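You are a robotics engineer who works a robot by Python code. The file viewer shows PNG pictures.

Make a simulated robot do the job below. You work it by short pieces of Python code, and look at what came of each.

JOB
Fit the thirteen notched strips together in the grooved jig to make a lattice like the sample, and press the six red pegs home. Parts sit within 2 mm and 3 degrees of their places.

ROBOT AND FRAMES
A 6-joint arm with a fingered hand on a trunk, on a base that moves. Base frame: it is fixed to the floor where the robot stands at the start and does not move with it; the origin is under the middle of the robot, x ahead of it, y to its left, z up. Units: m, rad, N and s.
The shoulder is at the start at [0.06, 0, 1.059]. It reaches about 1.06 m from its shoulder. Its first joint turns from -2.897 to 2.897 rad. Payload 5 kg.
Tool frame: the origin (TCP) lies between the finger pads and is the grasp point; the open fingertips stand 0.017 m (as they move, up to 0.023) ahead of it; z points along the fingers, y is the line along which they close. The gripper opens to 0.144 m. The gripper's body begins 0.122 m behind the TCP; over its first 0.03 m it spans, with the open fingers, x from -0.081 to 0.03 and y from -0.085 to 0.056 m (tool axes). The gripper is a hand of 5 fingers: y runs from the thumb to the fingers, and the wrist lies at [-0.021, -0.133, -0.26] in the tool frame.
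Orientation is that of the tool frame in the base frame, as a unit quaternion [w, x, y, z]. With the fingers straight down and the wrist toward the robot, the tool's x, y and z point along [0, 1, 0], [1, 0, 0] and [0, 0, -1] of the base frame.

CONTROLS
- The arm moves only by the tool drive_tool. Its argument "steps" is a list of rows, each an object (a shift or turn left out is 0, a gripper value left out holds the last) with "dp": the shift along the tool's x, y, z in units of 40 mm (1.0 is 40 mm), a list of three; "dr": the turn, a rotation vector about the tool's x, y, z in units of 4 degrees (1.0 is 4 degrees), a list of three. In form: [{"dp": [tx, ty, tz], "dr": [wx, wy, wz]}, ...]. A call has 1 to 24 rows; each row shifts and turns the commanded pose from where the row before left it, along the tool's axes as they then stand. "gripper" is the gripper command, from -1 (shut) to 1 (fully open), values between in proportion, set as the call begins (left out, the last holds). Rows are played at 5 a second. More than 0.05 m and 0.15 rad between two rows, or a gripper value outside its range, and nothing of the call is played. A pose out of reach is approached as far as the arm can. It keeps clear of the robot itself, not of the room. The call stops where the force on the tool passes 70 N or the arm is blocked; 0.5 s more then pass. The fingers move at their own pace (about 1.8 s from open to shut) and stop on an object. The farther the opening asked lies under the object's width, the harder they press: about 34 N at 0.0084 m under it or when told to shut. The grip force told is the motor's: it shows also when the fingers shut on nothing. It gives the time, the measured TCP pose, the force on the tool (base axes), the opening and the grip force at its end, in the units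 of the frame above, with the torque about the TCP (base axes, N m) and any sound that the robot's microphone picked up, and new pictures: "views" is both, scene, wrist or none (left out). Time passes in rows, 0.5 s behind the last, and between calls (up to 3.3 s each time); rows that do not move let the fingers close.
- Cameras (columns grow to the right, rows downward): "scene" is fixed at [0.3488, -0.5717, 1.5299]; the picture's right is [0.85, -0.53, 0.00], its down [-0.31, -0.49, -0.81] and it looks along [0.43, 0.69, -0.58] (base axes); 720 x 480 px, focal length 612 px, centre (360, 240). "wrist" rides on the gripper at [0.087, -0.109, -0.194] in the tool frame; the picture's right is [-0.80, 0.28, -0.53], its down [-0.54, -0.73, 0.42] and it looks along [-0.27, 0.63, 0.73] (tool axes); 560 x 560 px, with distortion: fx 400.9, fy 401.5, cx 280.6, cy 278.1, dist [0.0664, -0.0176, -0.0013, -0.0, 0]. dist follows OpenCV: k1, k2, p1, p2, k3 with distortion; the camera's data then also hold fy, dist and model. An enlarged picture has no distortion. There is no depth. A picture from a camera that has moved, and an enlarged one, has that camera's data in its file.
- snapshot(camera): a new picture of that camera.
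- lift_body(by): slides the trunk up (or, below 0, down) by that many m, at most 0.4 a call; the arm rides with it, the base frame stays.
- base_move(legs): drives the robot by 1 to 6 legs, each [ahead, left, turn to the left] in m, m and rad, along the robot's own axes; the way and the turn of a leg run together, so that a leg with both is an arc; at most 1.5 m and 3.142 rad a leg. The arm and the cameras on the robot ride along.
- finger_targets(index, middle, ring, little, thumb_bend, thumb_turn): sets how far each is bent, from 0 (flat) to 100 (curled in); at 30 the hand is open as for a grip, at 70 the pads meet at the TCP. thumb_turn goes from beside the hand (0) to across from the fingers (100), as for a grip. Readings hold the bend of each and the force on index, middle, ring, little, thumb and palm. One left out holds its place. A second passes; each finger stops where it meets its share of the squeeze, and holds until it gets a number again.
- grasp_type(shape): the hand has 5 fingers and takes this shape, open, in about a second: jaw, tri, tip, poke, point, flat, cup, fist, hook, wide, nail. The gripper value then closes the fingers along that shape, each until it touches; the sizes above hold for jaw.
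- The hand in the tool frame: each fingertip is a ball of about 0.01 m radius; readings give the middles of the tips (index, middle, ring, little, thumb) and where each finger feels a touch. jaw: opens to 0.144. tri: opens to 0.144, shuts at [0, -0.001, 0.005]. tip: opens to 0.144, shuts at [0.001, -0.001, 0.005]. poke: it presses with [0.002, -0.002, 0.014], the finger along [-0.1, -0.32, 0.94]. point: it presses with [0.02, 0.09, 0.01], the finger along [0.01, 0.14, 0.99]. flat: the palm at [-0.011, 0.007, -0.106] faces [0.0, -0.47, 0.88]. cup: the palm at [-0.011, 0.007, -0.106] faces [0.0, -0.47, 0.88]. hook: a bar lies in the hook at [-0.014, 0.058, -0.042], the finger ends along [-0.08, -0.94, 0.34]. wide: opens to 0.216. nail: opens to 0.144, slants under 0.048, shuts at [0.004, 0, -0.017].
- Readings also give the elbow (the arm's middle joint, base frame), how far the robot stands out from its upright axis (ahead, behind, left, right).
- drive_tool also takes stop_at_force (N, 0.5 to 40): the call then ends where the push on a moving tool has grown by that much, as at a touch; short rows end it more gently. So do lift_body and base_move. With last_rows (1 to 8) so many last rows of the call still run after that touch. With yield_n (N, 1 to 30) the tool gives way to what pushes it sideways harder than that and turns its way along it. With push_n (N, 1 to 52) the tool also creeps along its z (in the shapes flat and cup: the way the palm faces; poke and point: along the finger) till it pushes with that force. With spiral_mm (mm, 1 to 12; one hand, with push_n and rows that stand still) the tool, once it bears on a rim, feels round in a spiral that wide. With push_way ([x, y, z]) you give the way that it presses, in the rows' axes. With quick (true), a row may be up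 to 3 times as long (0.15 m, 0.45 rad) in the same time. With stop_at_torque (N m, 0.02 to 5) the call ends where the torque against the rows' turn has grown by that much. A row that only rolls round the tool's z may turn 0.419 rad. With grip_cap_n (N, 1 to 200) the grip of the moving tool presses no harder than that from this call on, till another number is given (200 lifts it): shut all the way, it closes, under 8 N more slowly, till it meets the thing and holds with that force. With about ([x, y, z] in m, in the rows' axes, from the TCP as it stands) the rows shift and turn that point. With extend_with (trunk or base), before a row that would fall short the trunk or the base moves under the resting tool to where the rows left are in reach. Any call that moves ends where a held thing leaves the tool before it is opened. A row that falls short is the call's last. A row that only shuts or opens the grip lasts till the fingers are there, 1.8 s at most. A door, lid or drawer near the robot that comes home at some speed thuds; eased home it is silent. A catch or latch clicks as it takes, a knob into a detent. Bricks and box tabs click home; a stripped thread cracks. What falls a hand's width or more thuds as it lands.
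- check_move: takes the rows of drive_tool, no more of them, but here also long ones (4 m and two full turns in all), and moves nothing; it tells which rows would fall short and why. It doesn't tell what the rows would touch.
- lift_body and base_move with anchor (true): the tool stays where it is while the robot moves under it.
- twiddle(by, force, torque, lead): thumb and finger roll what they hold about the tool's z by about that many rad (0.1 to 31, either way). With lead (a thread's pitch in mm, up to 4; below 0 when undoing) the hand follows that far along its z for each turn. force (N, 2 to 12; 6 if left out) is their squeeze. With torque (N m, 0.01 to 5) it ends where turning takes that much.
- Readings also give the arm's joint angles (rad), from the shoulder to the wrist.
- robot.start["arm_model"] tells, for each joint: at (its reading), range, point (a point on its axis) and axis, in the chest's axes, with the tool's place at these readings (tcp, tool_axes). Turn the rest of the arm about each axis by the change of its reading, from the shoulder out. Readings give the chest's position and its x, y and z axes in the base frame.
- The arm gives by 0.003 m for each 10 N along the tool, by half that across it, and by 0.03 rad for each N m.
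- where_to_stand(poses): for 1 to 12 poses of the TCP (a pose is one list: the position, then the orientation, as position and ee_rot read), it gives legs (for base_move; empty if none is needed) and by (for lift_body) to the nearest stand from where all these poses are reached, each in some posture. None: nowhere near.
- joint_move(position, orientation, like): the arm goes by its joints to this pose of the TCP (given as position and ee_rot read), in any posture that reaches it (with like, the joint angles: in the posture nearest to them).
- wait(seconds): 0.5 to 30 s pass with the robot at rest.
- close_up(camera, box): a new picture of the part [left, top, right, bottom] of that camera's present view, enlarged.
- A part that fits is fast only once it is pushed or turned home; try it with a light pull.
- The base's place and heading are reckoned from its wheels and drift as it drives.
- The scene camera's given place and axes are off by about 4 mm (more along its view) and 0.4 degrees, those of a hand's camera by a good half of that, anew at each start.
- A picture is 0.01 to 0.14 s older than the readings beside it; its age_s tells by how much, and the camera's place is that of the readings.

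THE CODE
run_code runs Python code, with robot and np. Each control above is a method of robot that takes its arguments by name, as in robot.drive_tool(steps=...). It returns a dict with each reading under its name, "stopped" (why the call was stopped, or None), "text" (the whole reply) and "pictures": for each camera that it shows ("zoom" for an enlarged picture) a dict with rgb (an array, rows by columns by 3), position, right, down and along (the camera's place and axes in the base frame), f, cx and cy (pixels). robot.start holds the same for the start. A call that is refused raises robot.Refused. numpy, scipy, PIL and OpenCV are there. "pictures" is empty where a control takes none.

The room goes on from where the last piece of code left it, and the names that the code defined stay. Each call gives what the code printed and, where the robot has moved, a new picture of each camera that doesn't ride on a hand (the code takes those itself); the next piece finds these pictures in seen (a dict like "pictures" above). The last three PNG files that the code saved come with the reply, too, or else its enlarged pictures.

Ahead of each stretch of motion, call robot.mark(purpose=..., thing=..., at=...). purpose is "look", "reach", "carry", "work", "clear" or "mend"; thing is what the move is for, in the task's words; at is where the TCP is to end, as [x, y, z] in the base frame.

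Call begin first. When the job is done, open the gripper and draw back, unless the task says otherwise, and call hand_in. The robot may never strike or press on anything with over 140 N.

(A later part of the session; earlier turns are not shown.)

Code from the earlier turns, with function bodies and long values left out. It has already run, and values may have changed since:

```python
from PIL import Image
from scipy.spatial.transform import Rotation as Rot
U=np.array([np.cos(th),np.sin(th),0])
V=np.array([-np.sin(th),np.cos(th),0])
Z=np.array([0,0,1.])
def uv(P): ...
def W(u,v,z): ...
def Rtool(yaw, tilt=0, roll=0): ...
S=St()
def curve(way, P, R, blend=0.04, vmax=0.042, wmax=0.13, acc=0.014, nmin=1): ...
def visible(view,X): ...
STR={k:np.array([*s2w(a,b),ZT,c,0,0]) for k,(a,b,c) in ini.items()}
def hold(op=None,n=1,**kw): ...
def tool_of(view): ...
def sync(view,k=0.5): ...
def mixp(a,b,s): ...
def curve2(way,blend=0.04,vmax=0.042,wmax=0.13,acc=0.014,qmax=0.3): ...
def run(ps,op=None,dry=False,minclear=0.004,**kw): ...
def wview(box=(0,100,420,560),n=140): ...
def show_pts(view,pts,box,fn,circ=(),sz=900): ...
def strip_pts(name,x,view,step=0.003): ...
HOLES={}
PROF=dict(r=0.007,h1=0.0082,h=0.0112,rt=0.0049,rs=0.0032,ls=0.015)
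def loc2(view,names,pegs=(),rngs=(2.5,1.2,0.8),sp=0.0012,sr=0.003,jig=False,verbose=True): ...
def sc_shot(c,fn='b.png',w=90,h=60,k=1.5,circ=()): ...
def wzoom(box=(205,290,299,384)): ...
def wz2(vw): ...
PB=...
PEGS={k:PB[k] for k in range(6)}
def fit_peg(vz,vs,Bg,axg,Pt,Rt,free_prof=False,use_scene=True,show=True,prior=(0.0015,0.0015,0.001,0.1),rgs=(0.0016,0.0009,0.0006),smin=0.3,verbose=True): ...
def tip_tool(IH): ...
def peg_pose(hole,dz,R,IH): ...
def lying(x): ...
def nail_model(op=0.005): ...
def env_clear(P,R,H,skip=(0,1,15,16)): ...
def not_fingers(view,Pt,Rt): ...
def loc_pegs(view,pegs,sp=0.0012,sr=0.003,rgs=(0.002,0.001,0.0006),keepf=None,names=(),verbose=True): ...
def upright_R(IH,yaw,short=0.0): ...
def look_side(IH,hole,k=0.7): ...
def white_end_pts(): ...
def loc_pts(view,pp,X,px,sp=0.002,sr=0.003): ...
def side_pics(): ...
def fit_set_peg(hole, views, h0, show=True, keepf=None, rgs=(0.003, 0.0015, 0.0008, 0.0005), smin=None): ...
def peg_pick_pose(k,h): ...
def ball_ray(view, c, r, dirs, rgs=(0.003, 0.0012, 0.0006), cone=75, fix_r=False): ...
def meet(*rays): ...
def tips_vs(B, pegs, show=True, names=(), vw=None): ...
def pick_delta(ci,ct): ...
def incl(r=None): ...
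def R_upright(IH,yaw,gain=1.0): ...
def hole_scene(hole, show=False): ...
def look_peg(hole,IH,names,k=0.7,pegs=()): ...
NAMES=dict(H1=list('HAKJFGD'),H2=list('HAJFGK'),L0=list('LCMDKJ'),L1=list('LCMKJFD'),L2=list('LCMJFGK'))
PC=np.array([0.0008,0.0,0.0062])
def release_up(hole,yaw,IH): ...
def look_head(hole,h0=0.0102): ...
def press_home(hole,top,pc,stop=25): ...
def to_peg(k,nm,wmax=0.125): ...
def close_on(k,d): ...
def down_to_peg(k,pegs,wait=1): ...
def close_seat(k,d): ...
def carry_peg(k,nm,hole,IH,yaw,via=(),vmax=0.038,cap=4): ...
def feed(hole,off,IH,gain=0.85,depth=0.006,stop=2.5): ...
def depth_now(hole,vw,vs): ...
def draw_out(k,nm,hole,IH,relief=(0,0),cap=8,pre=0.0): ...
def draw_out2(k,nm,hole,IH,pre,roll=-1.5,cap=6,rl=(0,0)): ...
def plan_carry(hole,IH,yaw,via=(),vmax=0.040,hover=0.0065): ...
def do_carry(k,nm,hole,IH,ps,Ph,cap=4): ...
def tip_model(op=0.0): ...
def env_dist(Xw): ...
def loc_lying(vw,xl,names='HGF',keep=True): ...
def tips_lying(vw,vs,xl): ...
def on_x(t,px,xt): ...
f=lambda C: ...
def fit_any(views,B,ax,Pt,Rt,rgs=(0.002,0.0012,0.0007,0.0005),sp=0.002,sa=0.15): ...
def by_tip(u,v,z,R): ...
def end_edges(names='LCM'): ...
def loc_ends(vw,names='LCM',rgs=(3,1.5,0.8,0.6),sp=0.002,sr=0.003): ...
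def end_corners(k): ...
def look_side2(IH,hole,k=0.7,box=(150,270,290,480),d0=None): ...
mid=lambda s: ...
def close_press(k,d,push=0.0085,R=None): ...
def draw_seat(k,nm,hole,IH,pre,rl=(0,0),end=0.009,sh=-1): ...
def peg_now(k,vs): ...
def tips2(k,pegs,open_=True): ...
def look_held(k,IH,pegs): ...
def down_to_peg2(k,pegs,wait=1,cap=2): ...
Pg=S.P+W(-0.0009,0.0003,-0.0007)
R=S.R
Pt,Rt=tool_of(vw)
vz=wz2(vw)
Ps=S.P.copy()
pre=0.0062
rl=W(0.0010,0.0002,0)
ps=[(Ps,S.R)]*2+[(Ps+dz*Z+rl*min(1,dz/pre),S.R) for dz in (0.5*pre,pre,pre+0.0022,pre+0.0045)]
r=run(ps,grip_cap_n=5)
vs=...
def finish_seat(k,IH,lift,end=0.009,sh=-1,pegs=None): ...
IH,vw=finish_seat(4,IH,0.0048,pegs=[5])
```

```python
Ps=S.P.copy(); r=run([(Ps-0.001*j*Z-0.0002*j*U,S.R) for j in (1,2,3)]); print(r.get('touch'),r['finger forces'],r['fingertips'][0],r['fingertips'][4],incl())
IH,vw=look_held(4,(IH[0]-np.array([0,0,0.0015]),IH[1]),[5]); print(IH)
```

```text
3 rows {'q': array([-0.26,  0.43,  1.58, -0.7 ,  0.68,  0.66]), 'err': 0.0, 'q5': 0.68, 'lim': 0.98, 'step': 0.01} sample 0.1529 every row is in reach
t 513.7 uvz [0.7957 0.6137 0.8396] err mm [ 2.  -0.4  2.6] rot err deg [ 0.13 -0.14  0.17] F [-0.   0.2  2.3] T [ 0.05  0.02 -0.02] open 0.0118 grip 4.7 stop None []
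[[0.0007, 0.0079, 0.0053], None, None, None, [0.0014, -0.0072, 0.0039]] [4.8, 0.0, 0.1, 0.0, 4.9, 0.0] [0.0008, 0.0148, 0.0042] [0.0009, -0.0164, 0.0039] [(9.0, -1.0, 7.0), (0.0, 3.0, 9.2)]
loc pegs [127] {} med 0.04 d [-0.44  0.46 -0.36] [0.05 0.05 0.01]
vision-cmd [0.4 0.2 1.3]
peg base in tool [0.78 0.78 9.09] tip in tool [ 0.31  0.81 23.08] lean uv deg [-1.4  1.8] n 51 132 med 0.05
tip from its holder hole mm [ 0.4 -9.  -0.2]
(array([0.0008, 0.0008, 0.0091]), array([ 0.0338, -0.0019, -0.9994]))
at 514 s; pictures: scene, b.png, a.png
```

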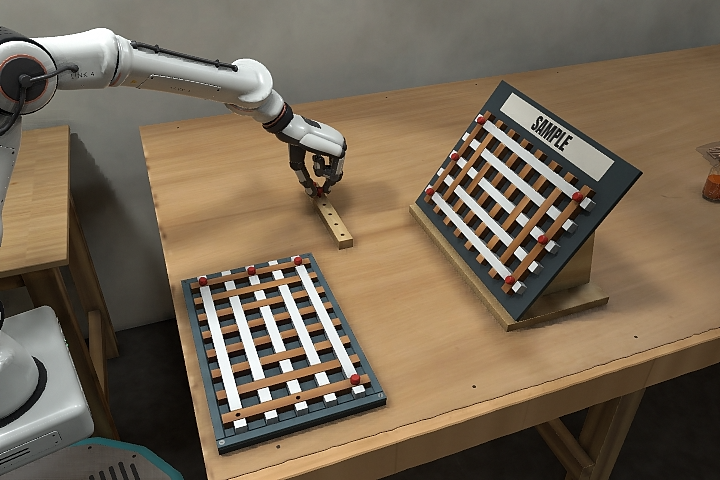

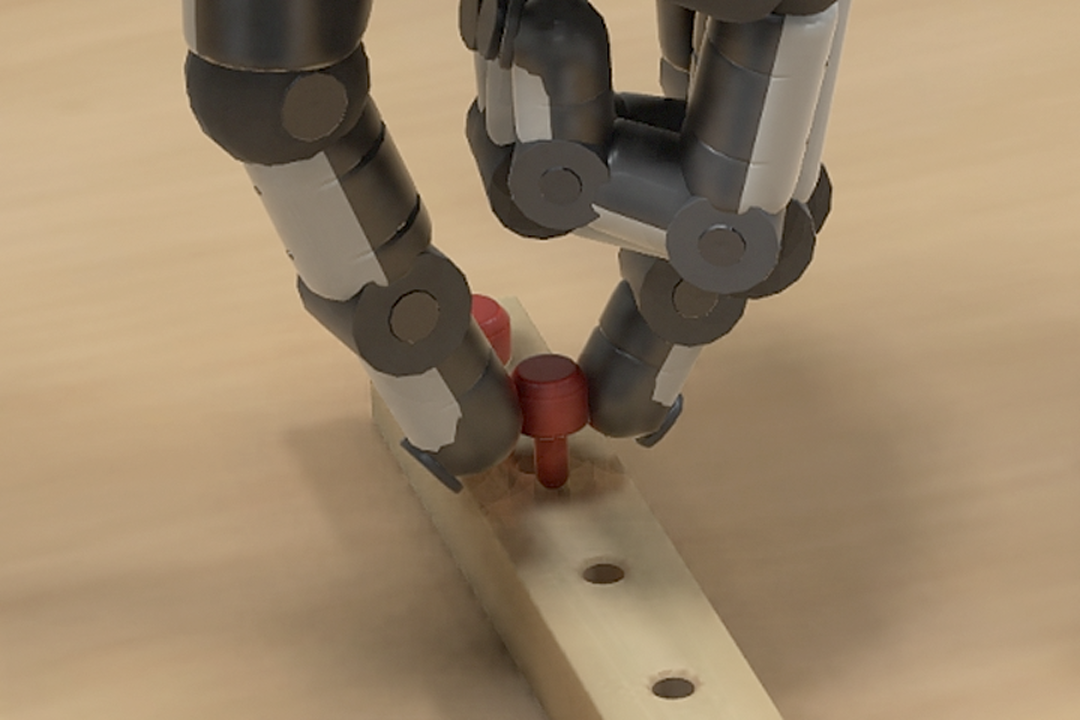

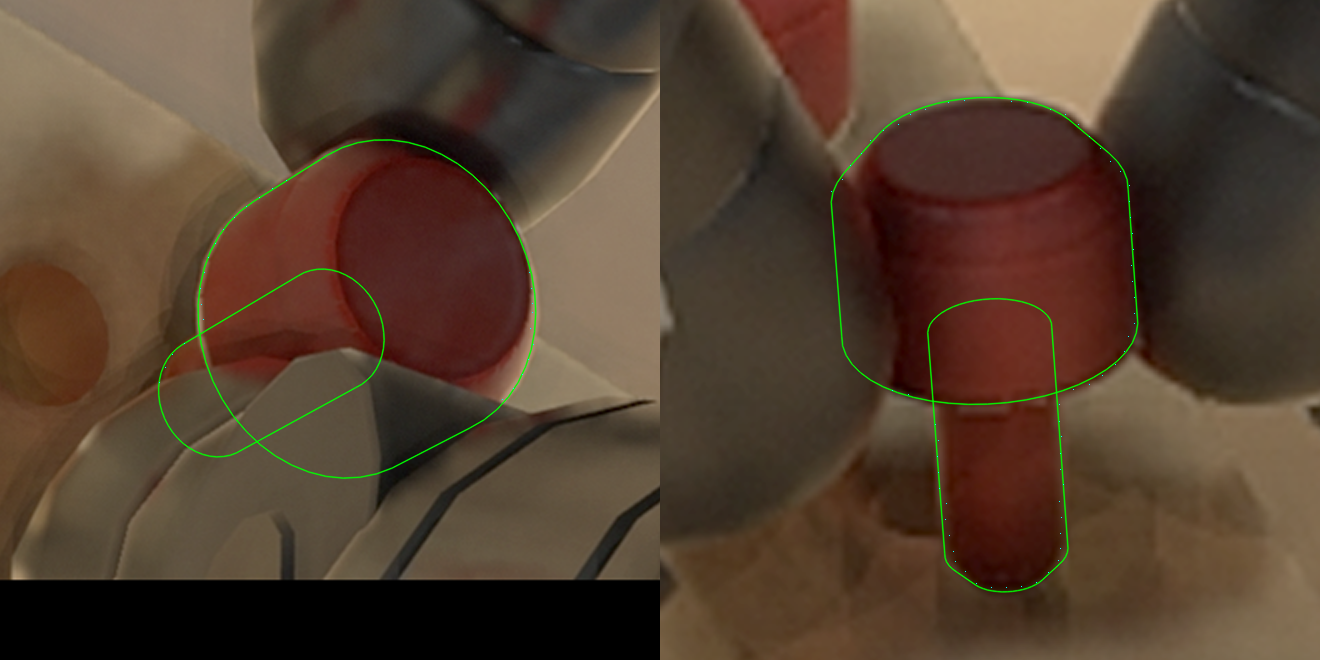

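```python
def plan_carry2(hole,IH,yaw,vmax=0.042,hover=0.006,zc=0.843):
    Rg=R_upright(IH,yaw); Ph,_=peg_pose(hole,hover,Rg,IH); T0=uv(S.P+S.R@tip_tool(IH)); H_=HOLES[hole]; e=(H_-T0)[:2]; e/=np.linalg.norm(e)
    via=[(T0[0],T0[1],T0[2]+0.012,0.0),(T0[0]+0.04*e[0],T0[1]+0.04*e[1],zc,0.06),(H_[0]-0.03*e[0],H_[1]-0.03*e[1],zc,0.95)]
    way=[(W(u,v,z)-mixp((S.P,S.R),(Ph,Rg),s)[1]@tip_tool(IH),mixp((S.P,S.R),(Ph,Rg),s)[1]) for u,v,z,s in via]+[(Ph+0.008*Z,Rg),(Ph,Rg)]
    ps=curve2(way,0.02,vmax,0.12,0.010,0.3); print('tip path',[tuple((uv(P+R@tip_tool(IH))*1000).round().astype(int).tolist()) for P,R in ps])
    return ps,Ph
def do_carry(k,nm,hole,IH,ps,Ph):
    PEGS.pop(k,None)
    robot.mark(purpose='carry',thing='the %s red peg'%nm,at=[float(c) for c in Ph-0.010*Z])
    r=run(ps+[ps[-1]]); print(r.get('touch'),r['finger forces'],incl())
    assert not r['stopped']
    return look_peg(hole,IH,NAMES[hole])
S.P=S.P+W(0.0004,0.0002,0)
ps,Ph=plan_carry2('L1',IH,20); run(ps+[ps[-1]],dry=True); PEGS.pop(4,None); print([env_clear(P,R,tip_model(0.005),skip=())[0] for P,R in ps])
```

```text
tip path [(795, 614, 821), (791, 603, 831), (782, 580, 840), (769, 547, 843), (754, 508, 843), (739, 470, 843), (725, 432, 843), (710, 393, 843), (695, 355, 843), (680, 316, 843), (665, 278, 843), (650, 240, 843), (636, 201, 843), (621, 163, 843), (608, 129, 843), (598, 105, 839), (593, 91, 834), (592, 90, 827)]
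19 rows {'q': array([ 0.97,  0.13,  1.95,  0.46,  1.09, -1.83]), 'err': 0.0, 'q5': 0.5, 'lim': 0.48, 'step': 0.26} sample 0.1555 every row is in reach
[0.0129, 0.0232, 0.0323, 0.035, 0.0368, 0.0428, 0.0311, 0.0196, 0.0296, 0.0293, 0.0292, 0.0292, 0.0292, 0.0292, 0.0292, 0.0256, 0.02, 0.0133]
at 514 s; pictures: scene
```

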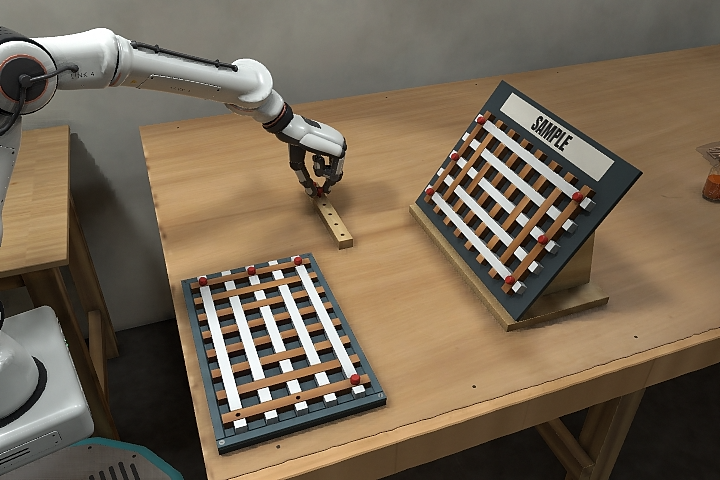

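```python
IH,off,vw,vs=do_carry(4,'fifth','L1',IH,ps,Ph)
```

```text
19 rows {'q': array([ 0.97,  0.13,  1.95,  0.46,  1.09, -1.83]), 'err': 0.0, 'q5': 0.5, 'lim': 0.48, 'step': 0.26} sample 0.1555 every row is in reach
t 518.5 uvz [0.5899 0.0882 0.85  ] err mm [-2.2 -0.1 -0.2] rot err deg [0.26 0.06 0.03] F [ 0.3 -0.4 -0.1] T [ 0.01  0.03 -0.02] open 0.0117 grip 5.1 stop None []
[[0.0014, 0.0081, 0.0058], None, None, None, [0.0003, -0.0059, 0.0052]] [4.3, 0.1, 0.0, 0.0, 4.2, 0.0] [(-6.0, 4.0, 8.3), (8.0, -1.0, 9.9)]
loc {'L': 29, 'C': 52, 'M': 42, 'K': 51, 'J': 52, 'F': 55, 'D': 31} [] med 0.08 d [-0.39 -1.22  0.2 ] [ 0.02 -0.01  0.08]
vision-cmd mm [-1.36 -1.68 -1.26] deg [0.2  0.04 0.15]
peg base in tool [-0.23  0.77  9.39] tip in tool [-1.47 -0.71 23.26] lean uv deg [4.8 4.9] n 46 104 med 0.13
tip off hole mm [-2.19 -3.78  4.5 ]
at 519 s; pictures: scene, b.png, a.png
```

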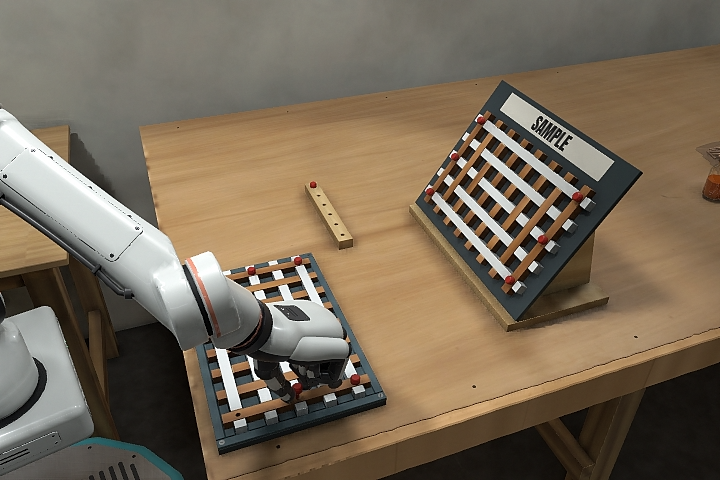

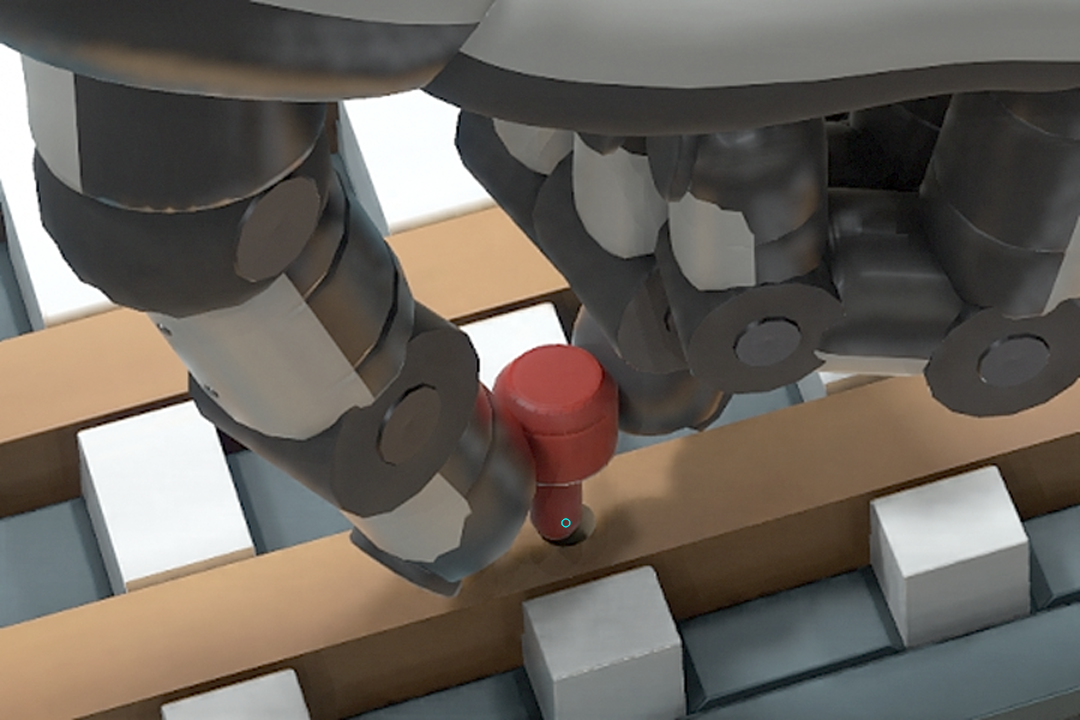

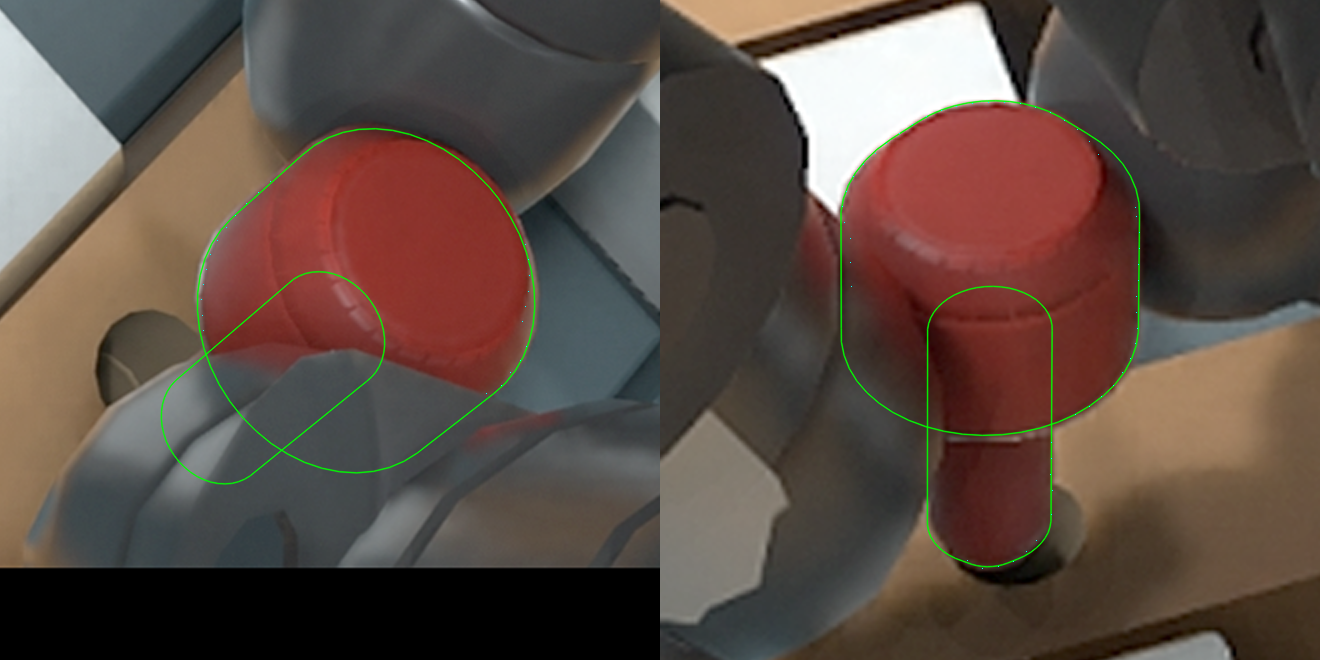

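```python
def realign(hole,IH,off,dz=0.003,g=0.8):
    a=S.R@IH[1]; w=np.cross(a,Z); Rn=Rot.from_rotvec(w*g).as_matrix()@S.R
    T=S.P+S.R@tip_tool(IH)+W(-off[0],-off[1],dz-off[2]); Pn=T-Rn@tip_tool(IH)
    ps=curve([(Pn,Rn)],S.P,S.R,vmax=0.004,acc=0.003,wmax=0.04,nmin=3)
    r=run(ps+[ps[-1]]); print(r.get('touch'),r['finger forces'],incl())
    return look_peg(hole,IH,NAMES[hole],k=0.6)
IH,off,vw,vs=realign('L1',IH,off,dz=0.0035)
```

```text
5 rows {'q': array([ 1.02,  0.15,  1.97,  0.56,  1.15, -1.95]), 'err': 0.0, 'q5': 1.09, 'lim': 0.6, 'step': 0.04} sample 0.3291 every row is in reach
t 519.8 uvz [0.5914 0.0914 0.8477] err mm [-0.4  2.1 -0.6] rot err deg [ 0.14 -0.15  0.01] F [0.2 0.4 0.6] T [-0.01 -0.02  0.01] open 0.0117 grip 4.7 stop None []
[[0.0013, 0.0081, 0.0051], None, None, None, [0.0012, -0.0061, 0.0054]] [4.2, 0.0, 0.0, 0.0, 4.2, 0.0] [(-10.0, 3.0, 8.4), (9.0, 5.0, 9.7)]
loc {'L': 7, 'C': 28, 'M': 21, 'K': 47, 'J': 53, 'F': 53, 'D': 26} [] med 0.07 d [-0.36 -0.69 -0.  ] [-0.06  0.15 -0.02]
vision-cmd mm [-1.04  2.59  0.27] deg [0.03 0.2  0.05]
peg base in tool [-1.56  1.99 12.18] tip in tool [-2.8  -0.88 25.83] lean uv deg [6.6 3.1] n 48 45 med 0.11
tip off hole mm [-0.29  2.04  1.48]
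at 520 s; pictures: scene, b.png, a.png
```

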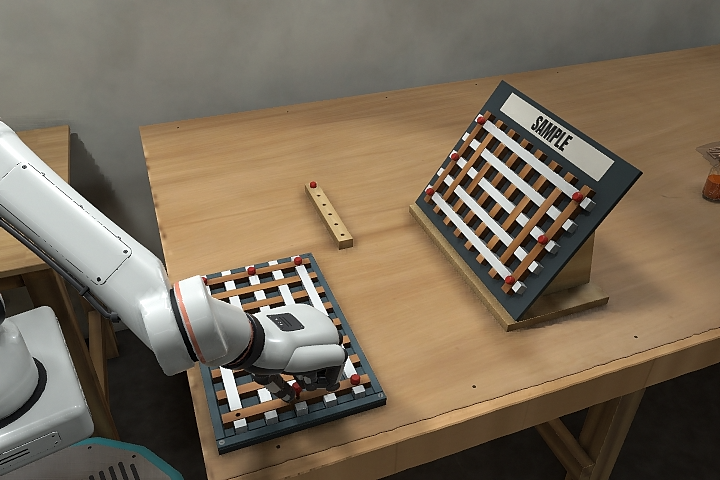

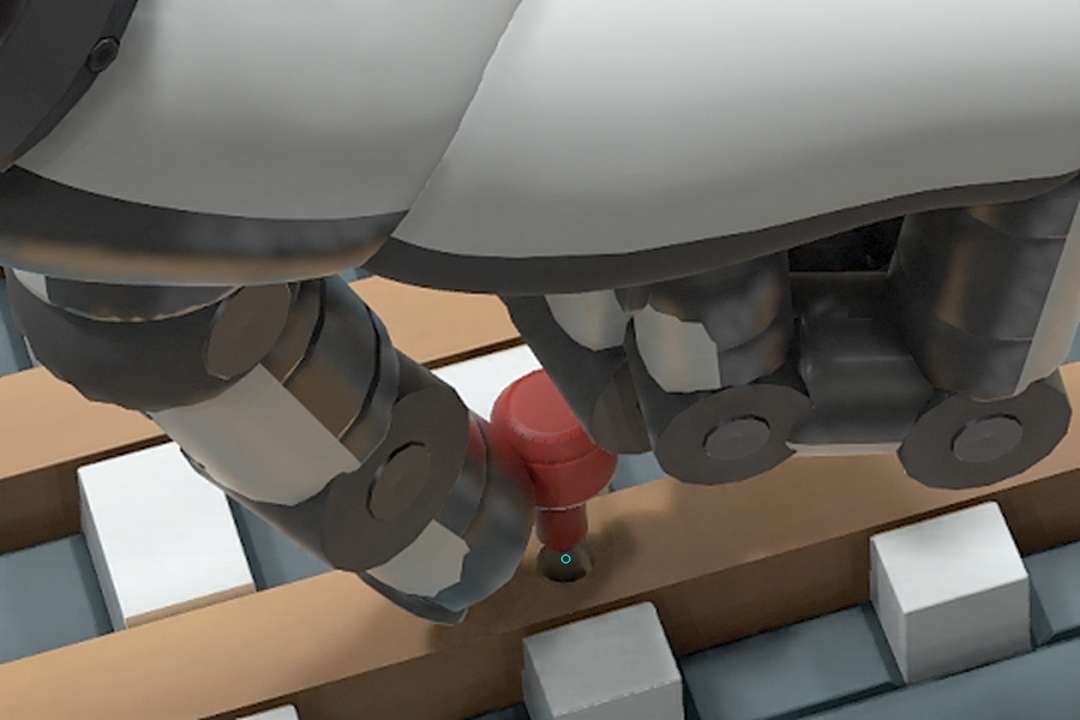

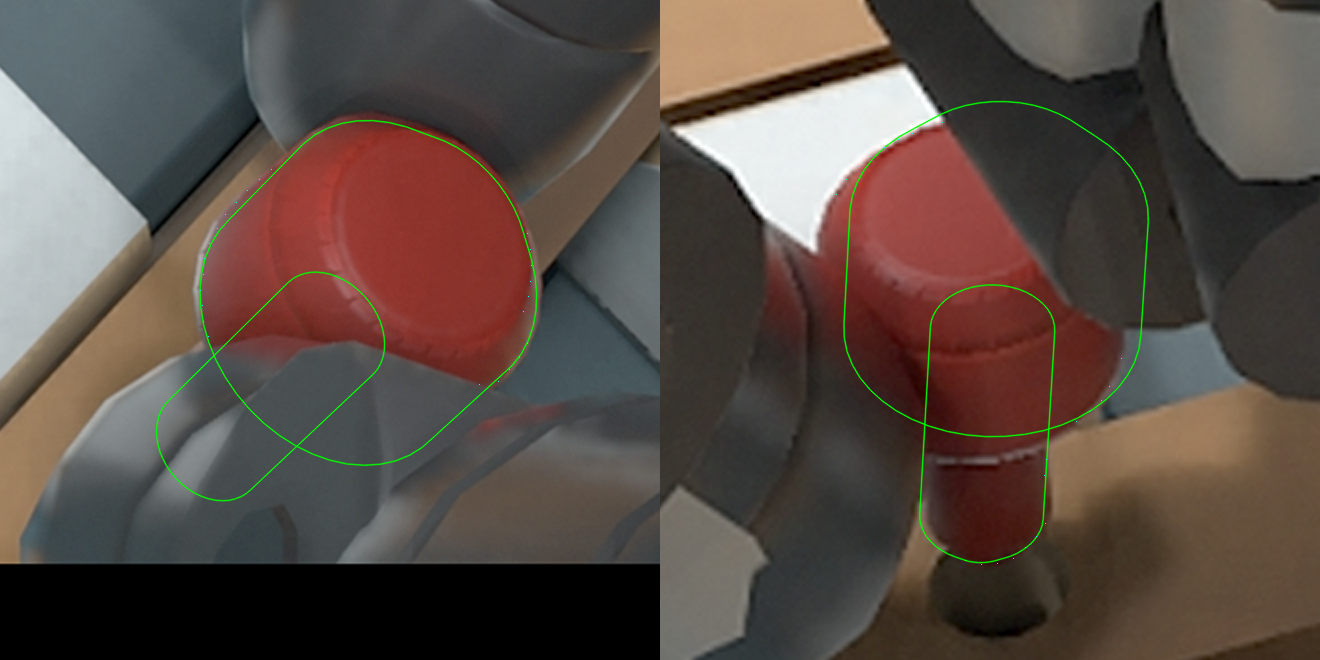

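```python
IHp=(np.array([-0.23,0.77,9.39])/1000,None); a_=np.array([-0.23,0.77,9.39])-np.array([-1.47,-0.71,23.26]); IHp=(IHp[0],a_/np.linalg.norm(a_))
Pt,Rt=tool_of(vw); print('by the earlier pose',((uv(Pt+Rt@tip_tool(IHp))-HOLES['L1'])*1000).round(2)); vz=wz2(vw)
B,ax=fit_peg(vz,vs,Pt+Rt@IHp[0],Rt@IHp[1],Pt,Rt,smin=-2,rgs=(0.001,0.0007,0.0005),prior=(0.0004,0.0004,0.0004,0.025)); off=uv(B-ax*PROF['ls'])-HOLES['L1']; print((off*1000).round(2)); IH=((B-Pt)@Rt,ax@Rt)
```

```text
by the earlier pose [-0.71  3.09  4.15]
peg base in tool [-0.56  1.48  9.91] tip in tool [-1.94  0.13 23.78] lean uv deg [0.5 1.3] n 44 15 med 0.05
[0.26 2.99 3.66]
at 520 s; pictures: a.png
```

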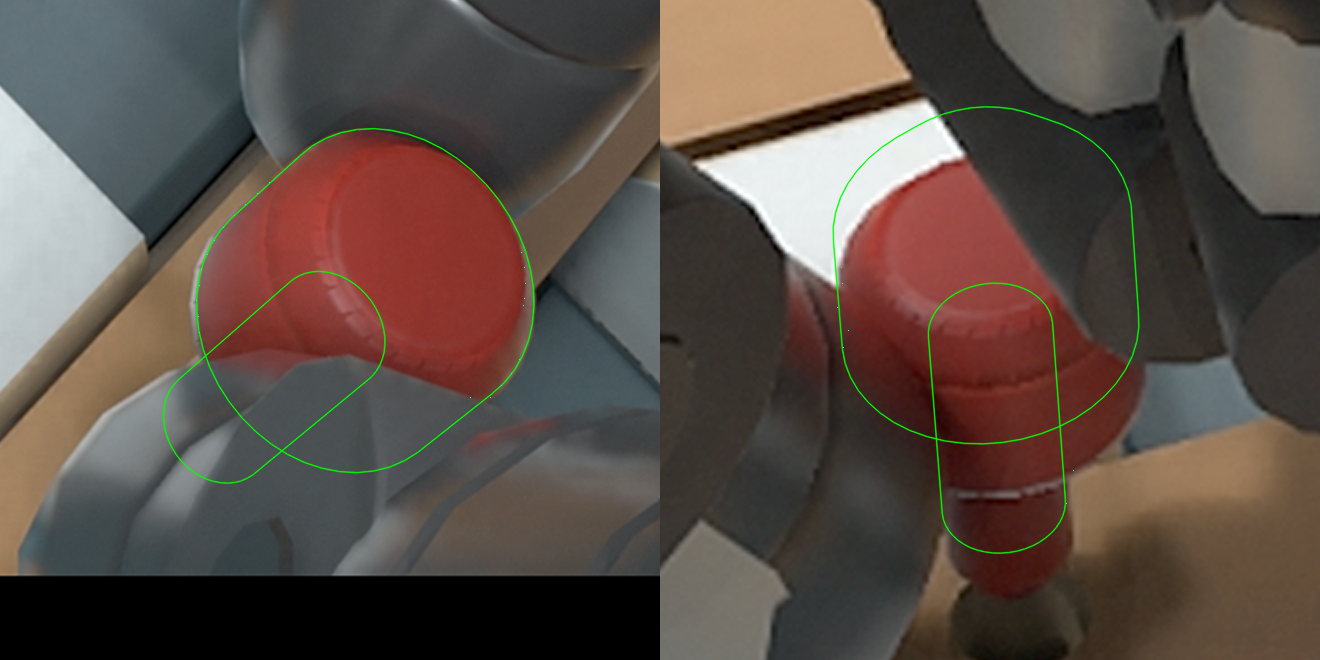

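```python
nm=NAMES['L1']; d_old=vw.d.copy()
loc2(vw,nm,jig=True,rngs=(4,3,2,1.2,0.8),sp=0.003); Pt,Rt=tool_of(vw); print('by the earlier pose',((uv(Pt+Rt@tip_tool(IHp))-HOLES['L1'])*1000).round(2))
pts=np.concatenate([strip_pts(k,STR[k],vw) for k in nm]); pp=show_pts(vw,pts[visible(vw,pts)],(90,200,340,450),'c.png',sz=1100)
```

```text
loc {'L': 30, 'C': 54, 'M': 42, 'K': 51, 'J': 53, 'F': 54, 'D': 32} [] med 0.08 d [-0.8  -4.16 -0.96] [ 0.04 -0.04  0.05]
by the earlier pose [-0.43  0.18  3.61]
at 520 s; pictures: c.png
```

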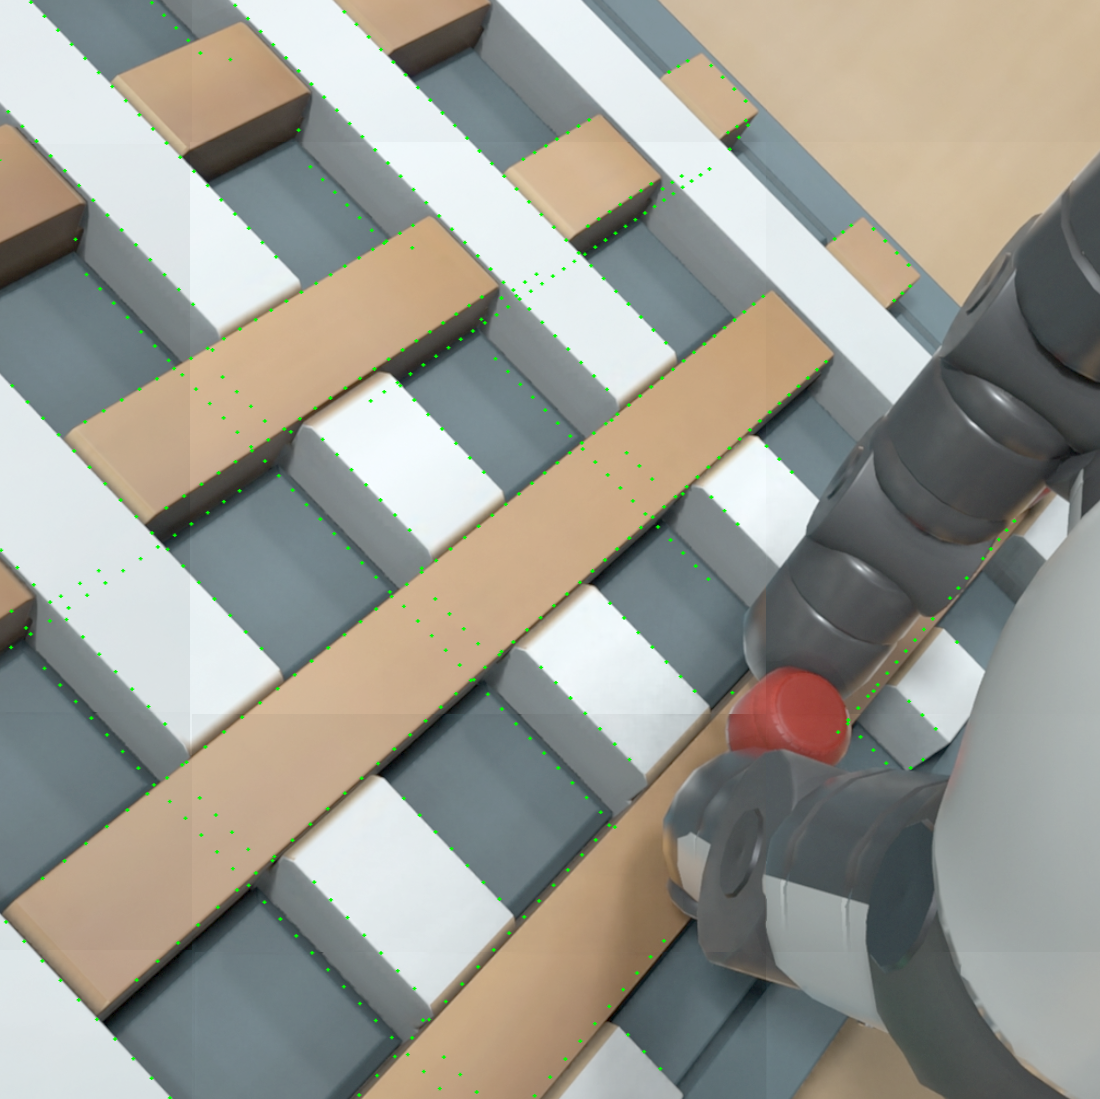

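```python
vz=wz2(vw); B,ax=fit_peg(vz,vs,Pt+Rt@IHp[0],Rt@IHp[1],Pt,Rt,smin=-2,rgs=(0.001,0.0007,0.0005),prior=(0.0005,0.0005,0.0005,0.03)); off=uv(B-ax*PROF['ls'])-HOLES['L1']; print((off*1000).round(2)); IH=((B-Pt)@Rt,ax@Rt); sync(vw,0.8)
def look_peg(hole,IH,names,k=0.7,pegs=(),tight=False):
    vw=wview((0,100,420,560)); loc2(vw,names,pegs=pegs,jig=True,rngs=(4.5,3,2,1.2,0.8),sp=0.003); sync(vw,k); Pt,Rt=tool_of(vw); Bg=Pt+Rt@IH[0]; vz=wz2(vw)
    vs=sc_shot(Bg,circ=[(W(*HOLES[hole]),0.0005)])
    B,ax=fit_peg(vz,vs,Bg,Rt@IH[1],Pt,Rt,smin=-2,rgs=(0.001,0.0007,0.0005) if tight else (0.0022,0.0012,0.0008,0.0005),prior=(0.0006,0.0006,0.0008,0.04) if tight else (0.0015,0.0015,0.0015,0.08))
    off=uv(B-ax*PROF['ls'])-HOLES[hole]; print('tip off hole mm',(off*1000).round(2))
    return ((B-Pt)@Rt,ax@Rt),off,vw,vs
def feed(hole,off,IH,gain=0.85,depth=0.0052,stop=1.6):
    Ps=S.P.copy(); d=-gain*W(off[0],off[1],0); tot=off[2]+depth; n=int(np.ceil(tot/0.0012))
    ps=[(Ps+d*min(1,k/1.5)-Z*tot*k/n,S.R) for k in range(1,n+1)]
    robot.mark(purpose='work',thing='the red peg into its hole',at=[float(c) for c in ps[-1][0]])
    r=run(ps,stop_at_force=stop); print(r.get('touch'),r['finger forces'])
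    return look_peg(hole,IH,NAMES[hole],k=0.5,tight=True)
assert np.linalg.norm(off[:2])<0.0015
IH,off,vw,vs=feed('L1',off,IH); Image.new('RGB',(8,8)).save('c.png')
```

```text
peg base in tool [-0.23  0.89  9.42] tip in tool [-1.44 -0.6  23.28] lean uv deg [1.1 0.8] n 45 69 med 0.12
[-0.34  0.25  3.6 ]
vision-cmd mm [-0.21 -1.91 -0.43] deg [ 0.11 -0.11  0.09]
8 rows {'q': array([ 1.02,  0.16,  1.97,  0.58,  1.13, -1.97]), 'err': 0.0, 'q5': 1.13, 'lim': 0.59, 'step': 0.01} sample 0.3303 every row is in reach
t 521.8 uvz [0.5912 0.0908 0.842 ] err mm [-0.1  1.7  0. ] rot err deg [-0.01 -0.02 -0.25] F [ 0.   0.4 -1.3] T [-0.03  0.    0.03] open 0.0111 grip 5.2 stop stopped in row 8: the force on the tool changed by as much as was asked; the commanded pose now lies on the row's line, as far along as the tool got []
[[0.0011, 0.0077, 0.0047], None, None, None, [0.0015, -0.0066, 0.0051]] [4.2, 0.0, 0.0, 0.1, 4.2, 0.0]
loc {'L': 26, 'C': 51, 'M': 42, 'K': 51, 'J': 52, 'F': 48, 'D': 32} [] med 0.07 d [-1.61 -3.28  0.6 ] [-0.05  0.02  0.14]
vision-cmd mm [-0.41 -0.73  0.27] deg [ 0.01  0.05 -0.  ]
peg base in tool [-0.38  0.11  9.73] tip in tool [-1.86 -1.23 23.59] lean uv deg [0.2 1.6] n 43 51 med 0.15
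tip off hole mm [-0.88 -0.89 -2.51]
at 522 s; pictures: scene, b.png, a.png, c.png
```

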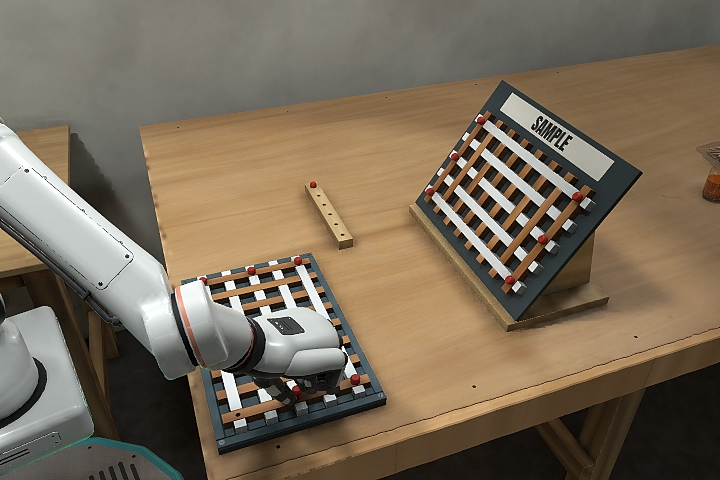

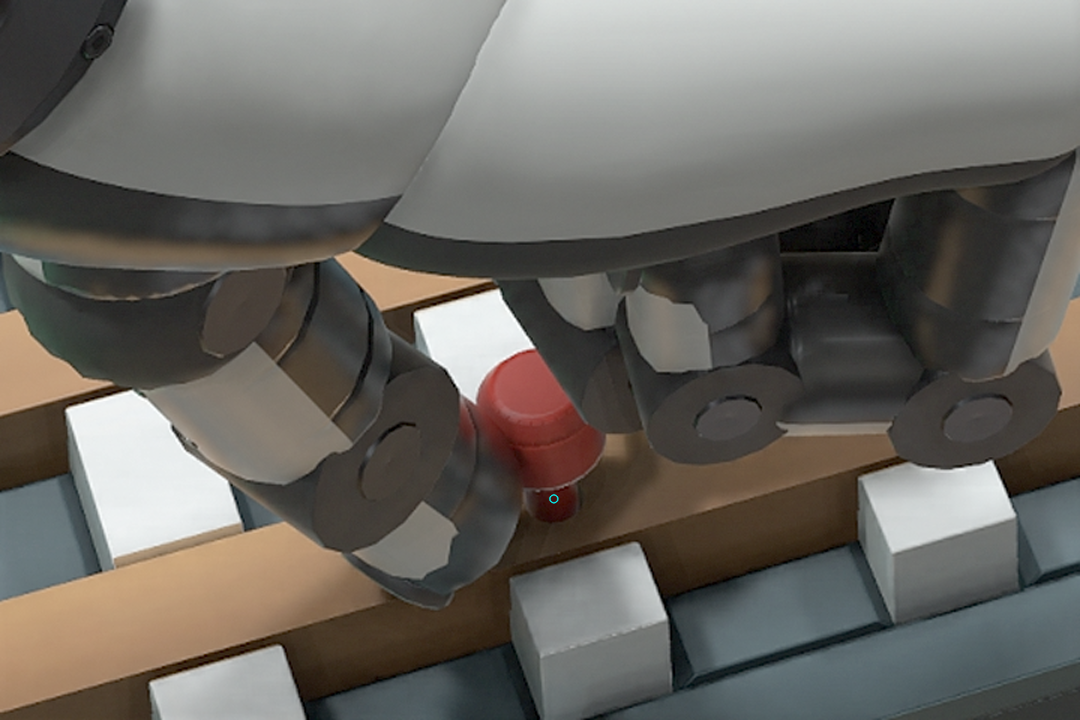

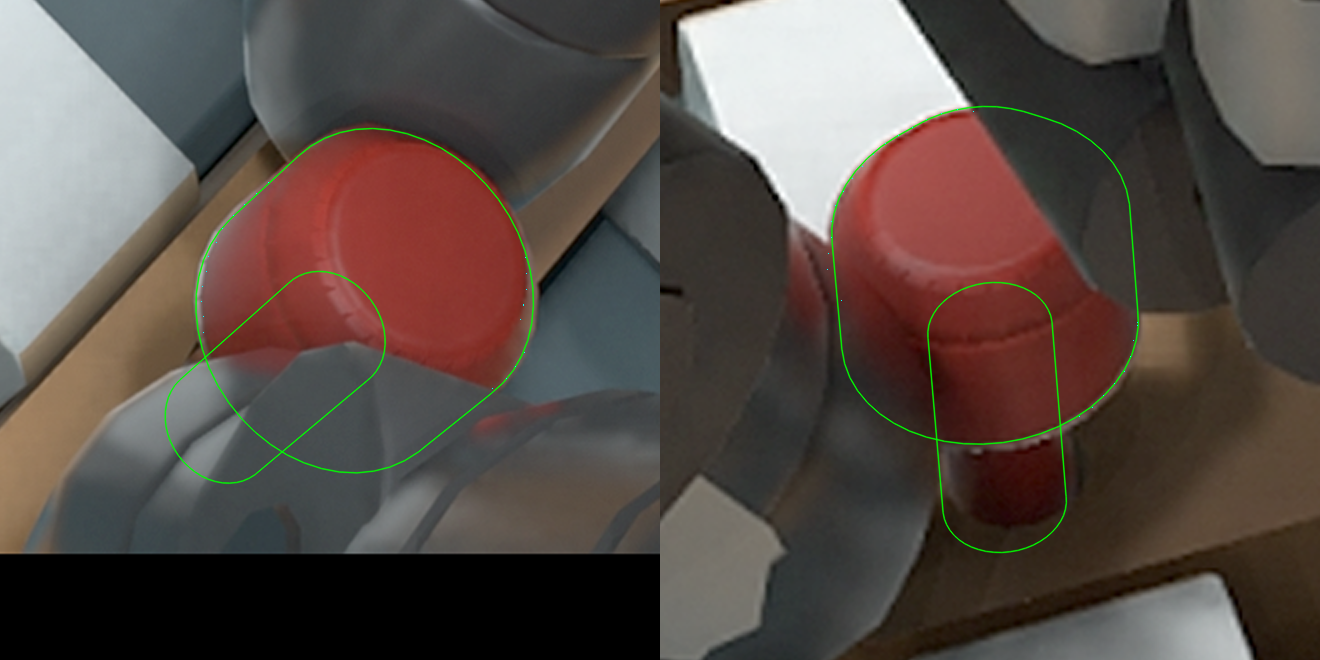

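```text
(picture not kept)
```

```python
Ps=S.P.copy(); r=run([(Ps+W(0.0002,0.0002,-0.001)*j,S.R) for j in (1,2)]); print(r.get('touch'),r['finger forces'])
def look_head(hole,h0=0.0102):
    vw=wview((0,100,420,560)); loc2(vw,NAMES[hole],jig=True,rngs=(4.5,3,2,1.2,0.8),sp=0.003); sync(vw,0.8); Pt,Rt=tool_of(vw); vz=wzoom((190,310,284,404)); vz.d=vw.d.copy()
    vs=sc_shot(W(*HOLES[hole])+0.025*Z,circ=[(Pt+Rt@PC,0.0005)])
    B,ax=fit_set_peg(hole,[vz,vs],h0,keepf=not_fingers(vz,Pt,Rt)); top=B+ax*PROF['h']; print('pinch over top mm',(uv(Pt+Rt@PC-top)*1000).round(1))
    return top,Pt+Rt@PC
def release_up(hole,yaw,IH):
    Rq=Rtool(yaw,0,-0.5); Hc=W(*HOLES[hole]); top=Hc+0.0208*Z
    Pq=top+0.0165*Z-Rq@PC; m=mixp((S.P,S.R),(Pq,Rq),0.15)
    ps=[(S.P,S.R)]*2+curve([(S.P+0.016*Z,m[1]),(Pq,Rq)],S.P,S.R,blend=0.006,vmax=0.012,acc=0.006,wmax=0.06)
    robot.mark(purpose='reach',thing='the head of the red peg',at=[float(c) for c in Pq])
    r=run(ps,op=0.022); print(r.get('touch'))
    return look_head(hole)
top,pc=release_up('L1',20,IH)
```

```text
2 rows {'q': array([ 1.02,  0.16,  1.97,  0.58,  1.14, -1.97]), 'err': 0.0, 'q5': 1.13, 'lim': 0.59, 'step': 0.01} sample 0.3303 every row is in reach
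t 522.5 uvz [0.5928 0.0908 0.8433] err mm [1.4 1.6 3.2] rot err deg [-0.01 -0.04 -0.25] F [-2.2 -0.7  2.3] T [-0.03  0.06  0.  ] open 0.0111 grip 5.0 stop None []
[[0.0009, 0.0071, 0.0052], None, None, None, [0.0011, -0.0084, 0.0065]] [4.0, 0.1, 0.1, 0.0, 5.9, 0.1]
7 rows {'q': array([ 0.96,  0.09,  1.96,  0.46,  1.08, -1.82]), 'err': 0.0, 'q5': 1.08, 'lim': 0.59, 'step': 0.05} sample 0.3303 every row is in reach
t 525.2 uvz [0.5937 0.0923 0.868 ] err mm [1.  3.5 3.4] rot err deg [-0.04  0.   -0.38] F [1.  0.2 0.3] T [ 0.01 -0.02  0.02] open 0.0223 grip 0.0 stop None []
None
loc {'L': 36, 'C': 52, 'M': 42, 'K': 50, 'J': 53, 'F': 62, 'D': 30} [] med 0.12 d [-0.37 -2.98 -0.9 ] [ 0.01 -0.22  0.14]
vision-cmd mm [0.79 0.81 2.17] deg [-0.01 -0.16 -0.22]
L1 head above lattice mm 11.19 lean [3.7 2.4] shift [0.04 0.02] [87, 116]
pinch over top mm [-0.6 -0.1 18. ]
at 525 s; pictures: scene, b.png, a.png
```

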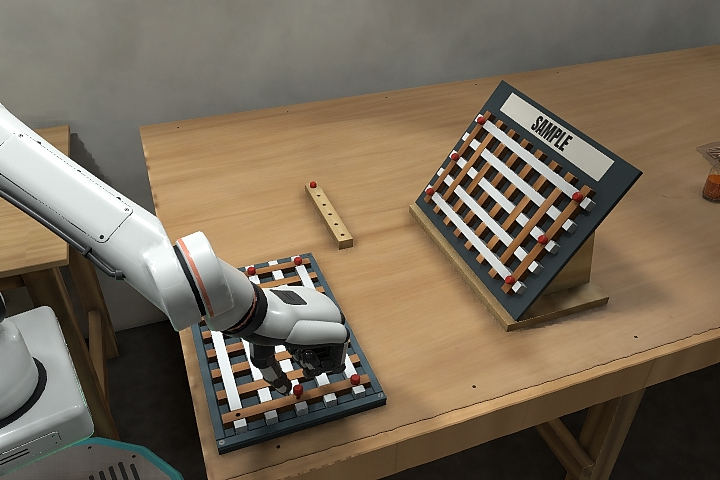

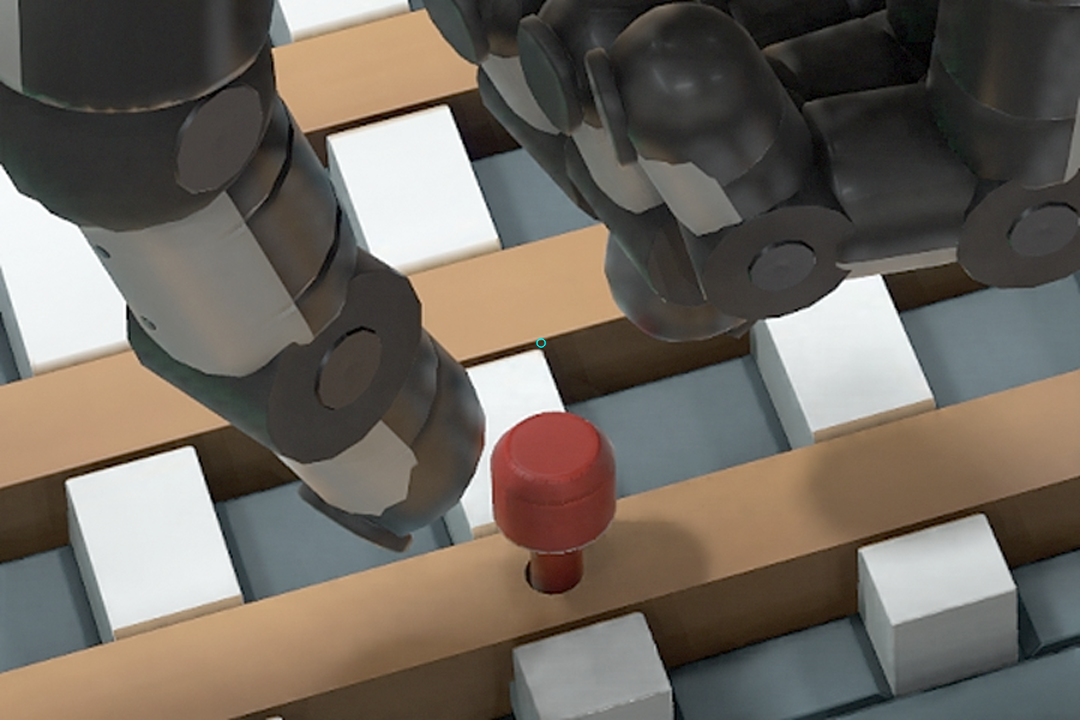

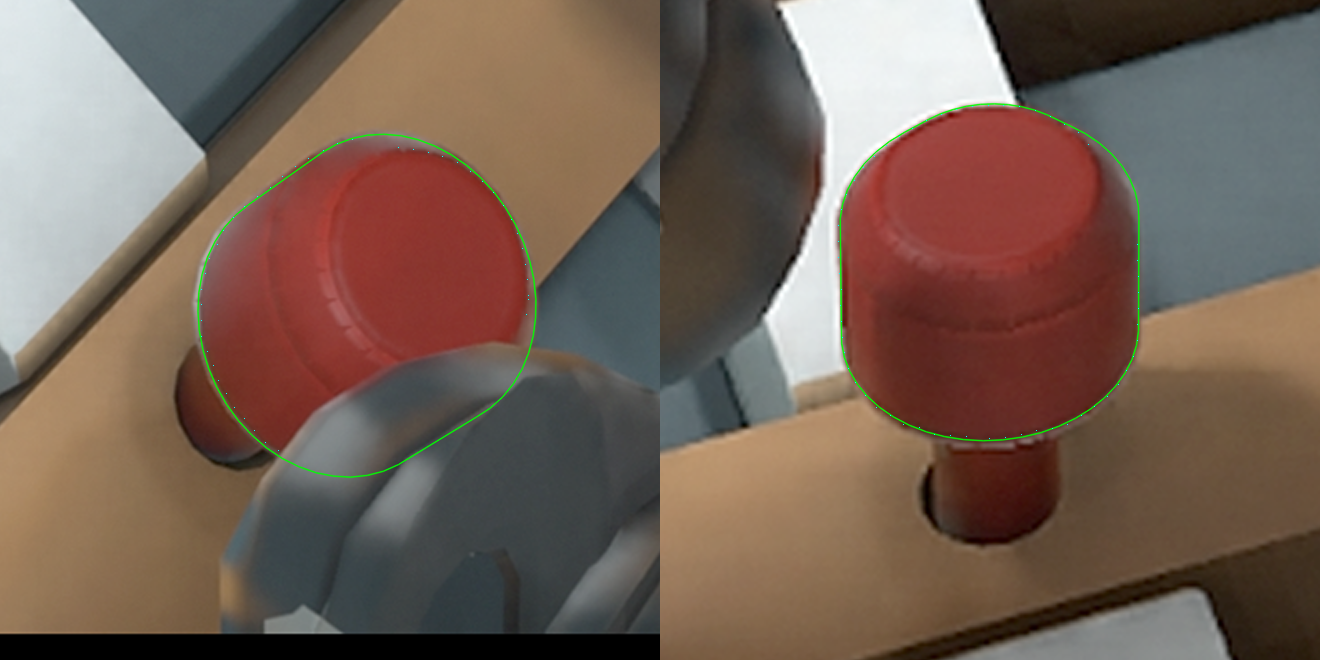

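```python
Bs,axs=press_home('L1',top,pc)
```

```text
21 rows {'q': array([ 0.96,  0.12,  2.  ,  0.53,  1.01, -1.87]), 'err': 0.0, 'q5': 1.01, 'lim': 0.57, 'step': 0.01} sample 0.3247 every row is in reach
t 530.8 uvz [0.5941 0.0898 0.8472] err mm [1.7 1.1 0. ] rot err deg [ 0.19 -0.65 -0.37] F [0.4 0.7 4.8] T [ 0.02 -0.04 -0.03] open 0.0 grip 14.0 stop stopped in row 21: the force on the tool changed by as much as was asked; the commanded pose now lies on the row's line, as far along as the tool got ['heard: snap']
None [0.1, 0.0, 0.1, 0.0, 0.0, 0.0] [0.0029, 0.0048, 0.0063] [-0.0002, -0.0097, 0.0042] down mm 19.1 of 31.6
L1 head above lattice mm 0.47 lean [ 0.5 -0.7] shift [ 0.55 -0.14] [53]
at 531 s; pictures: scene, b.png, a.png
```

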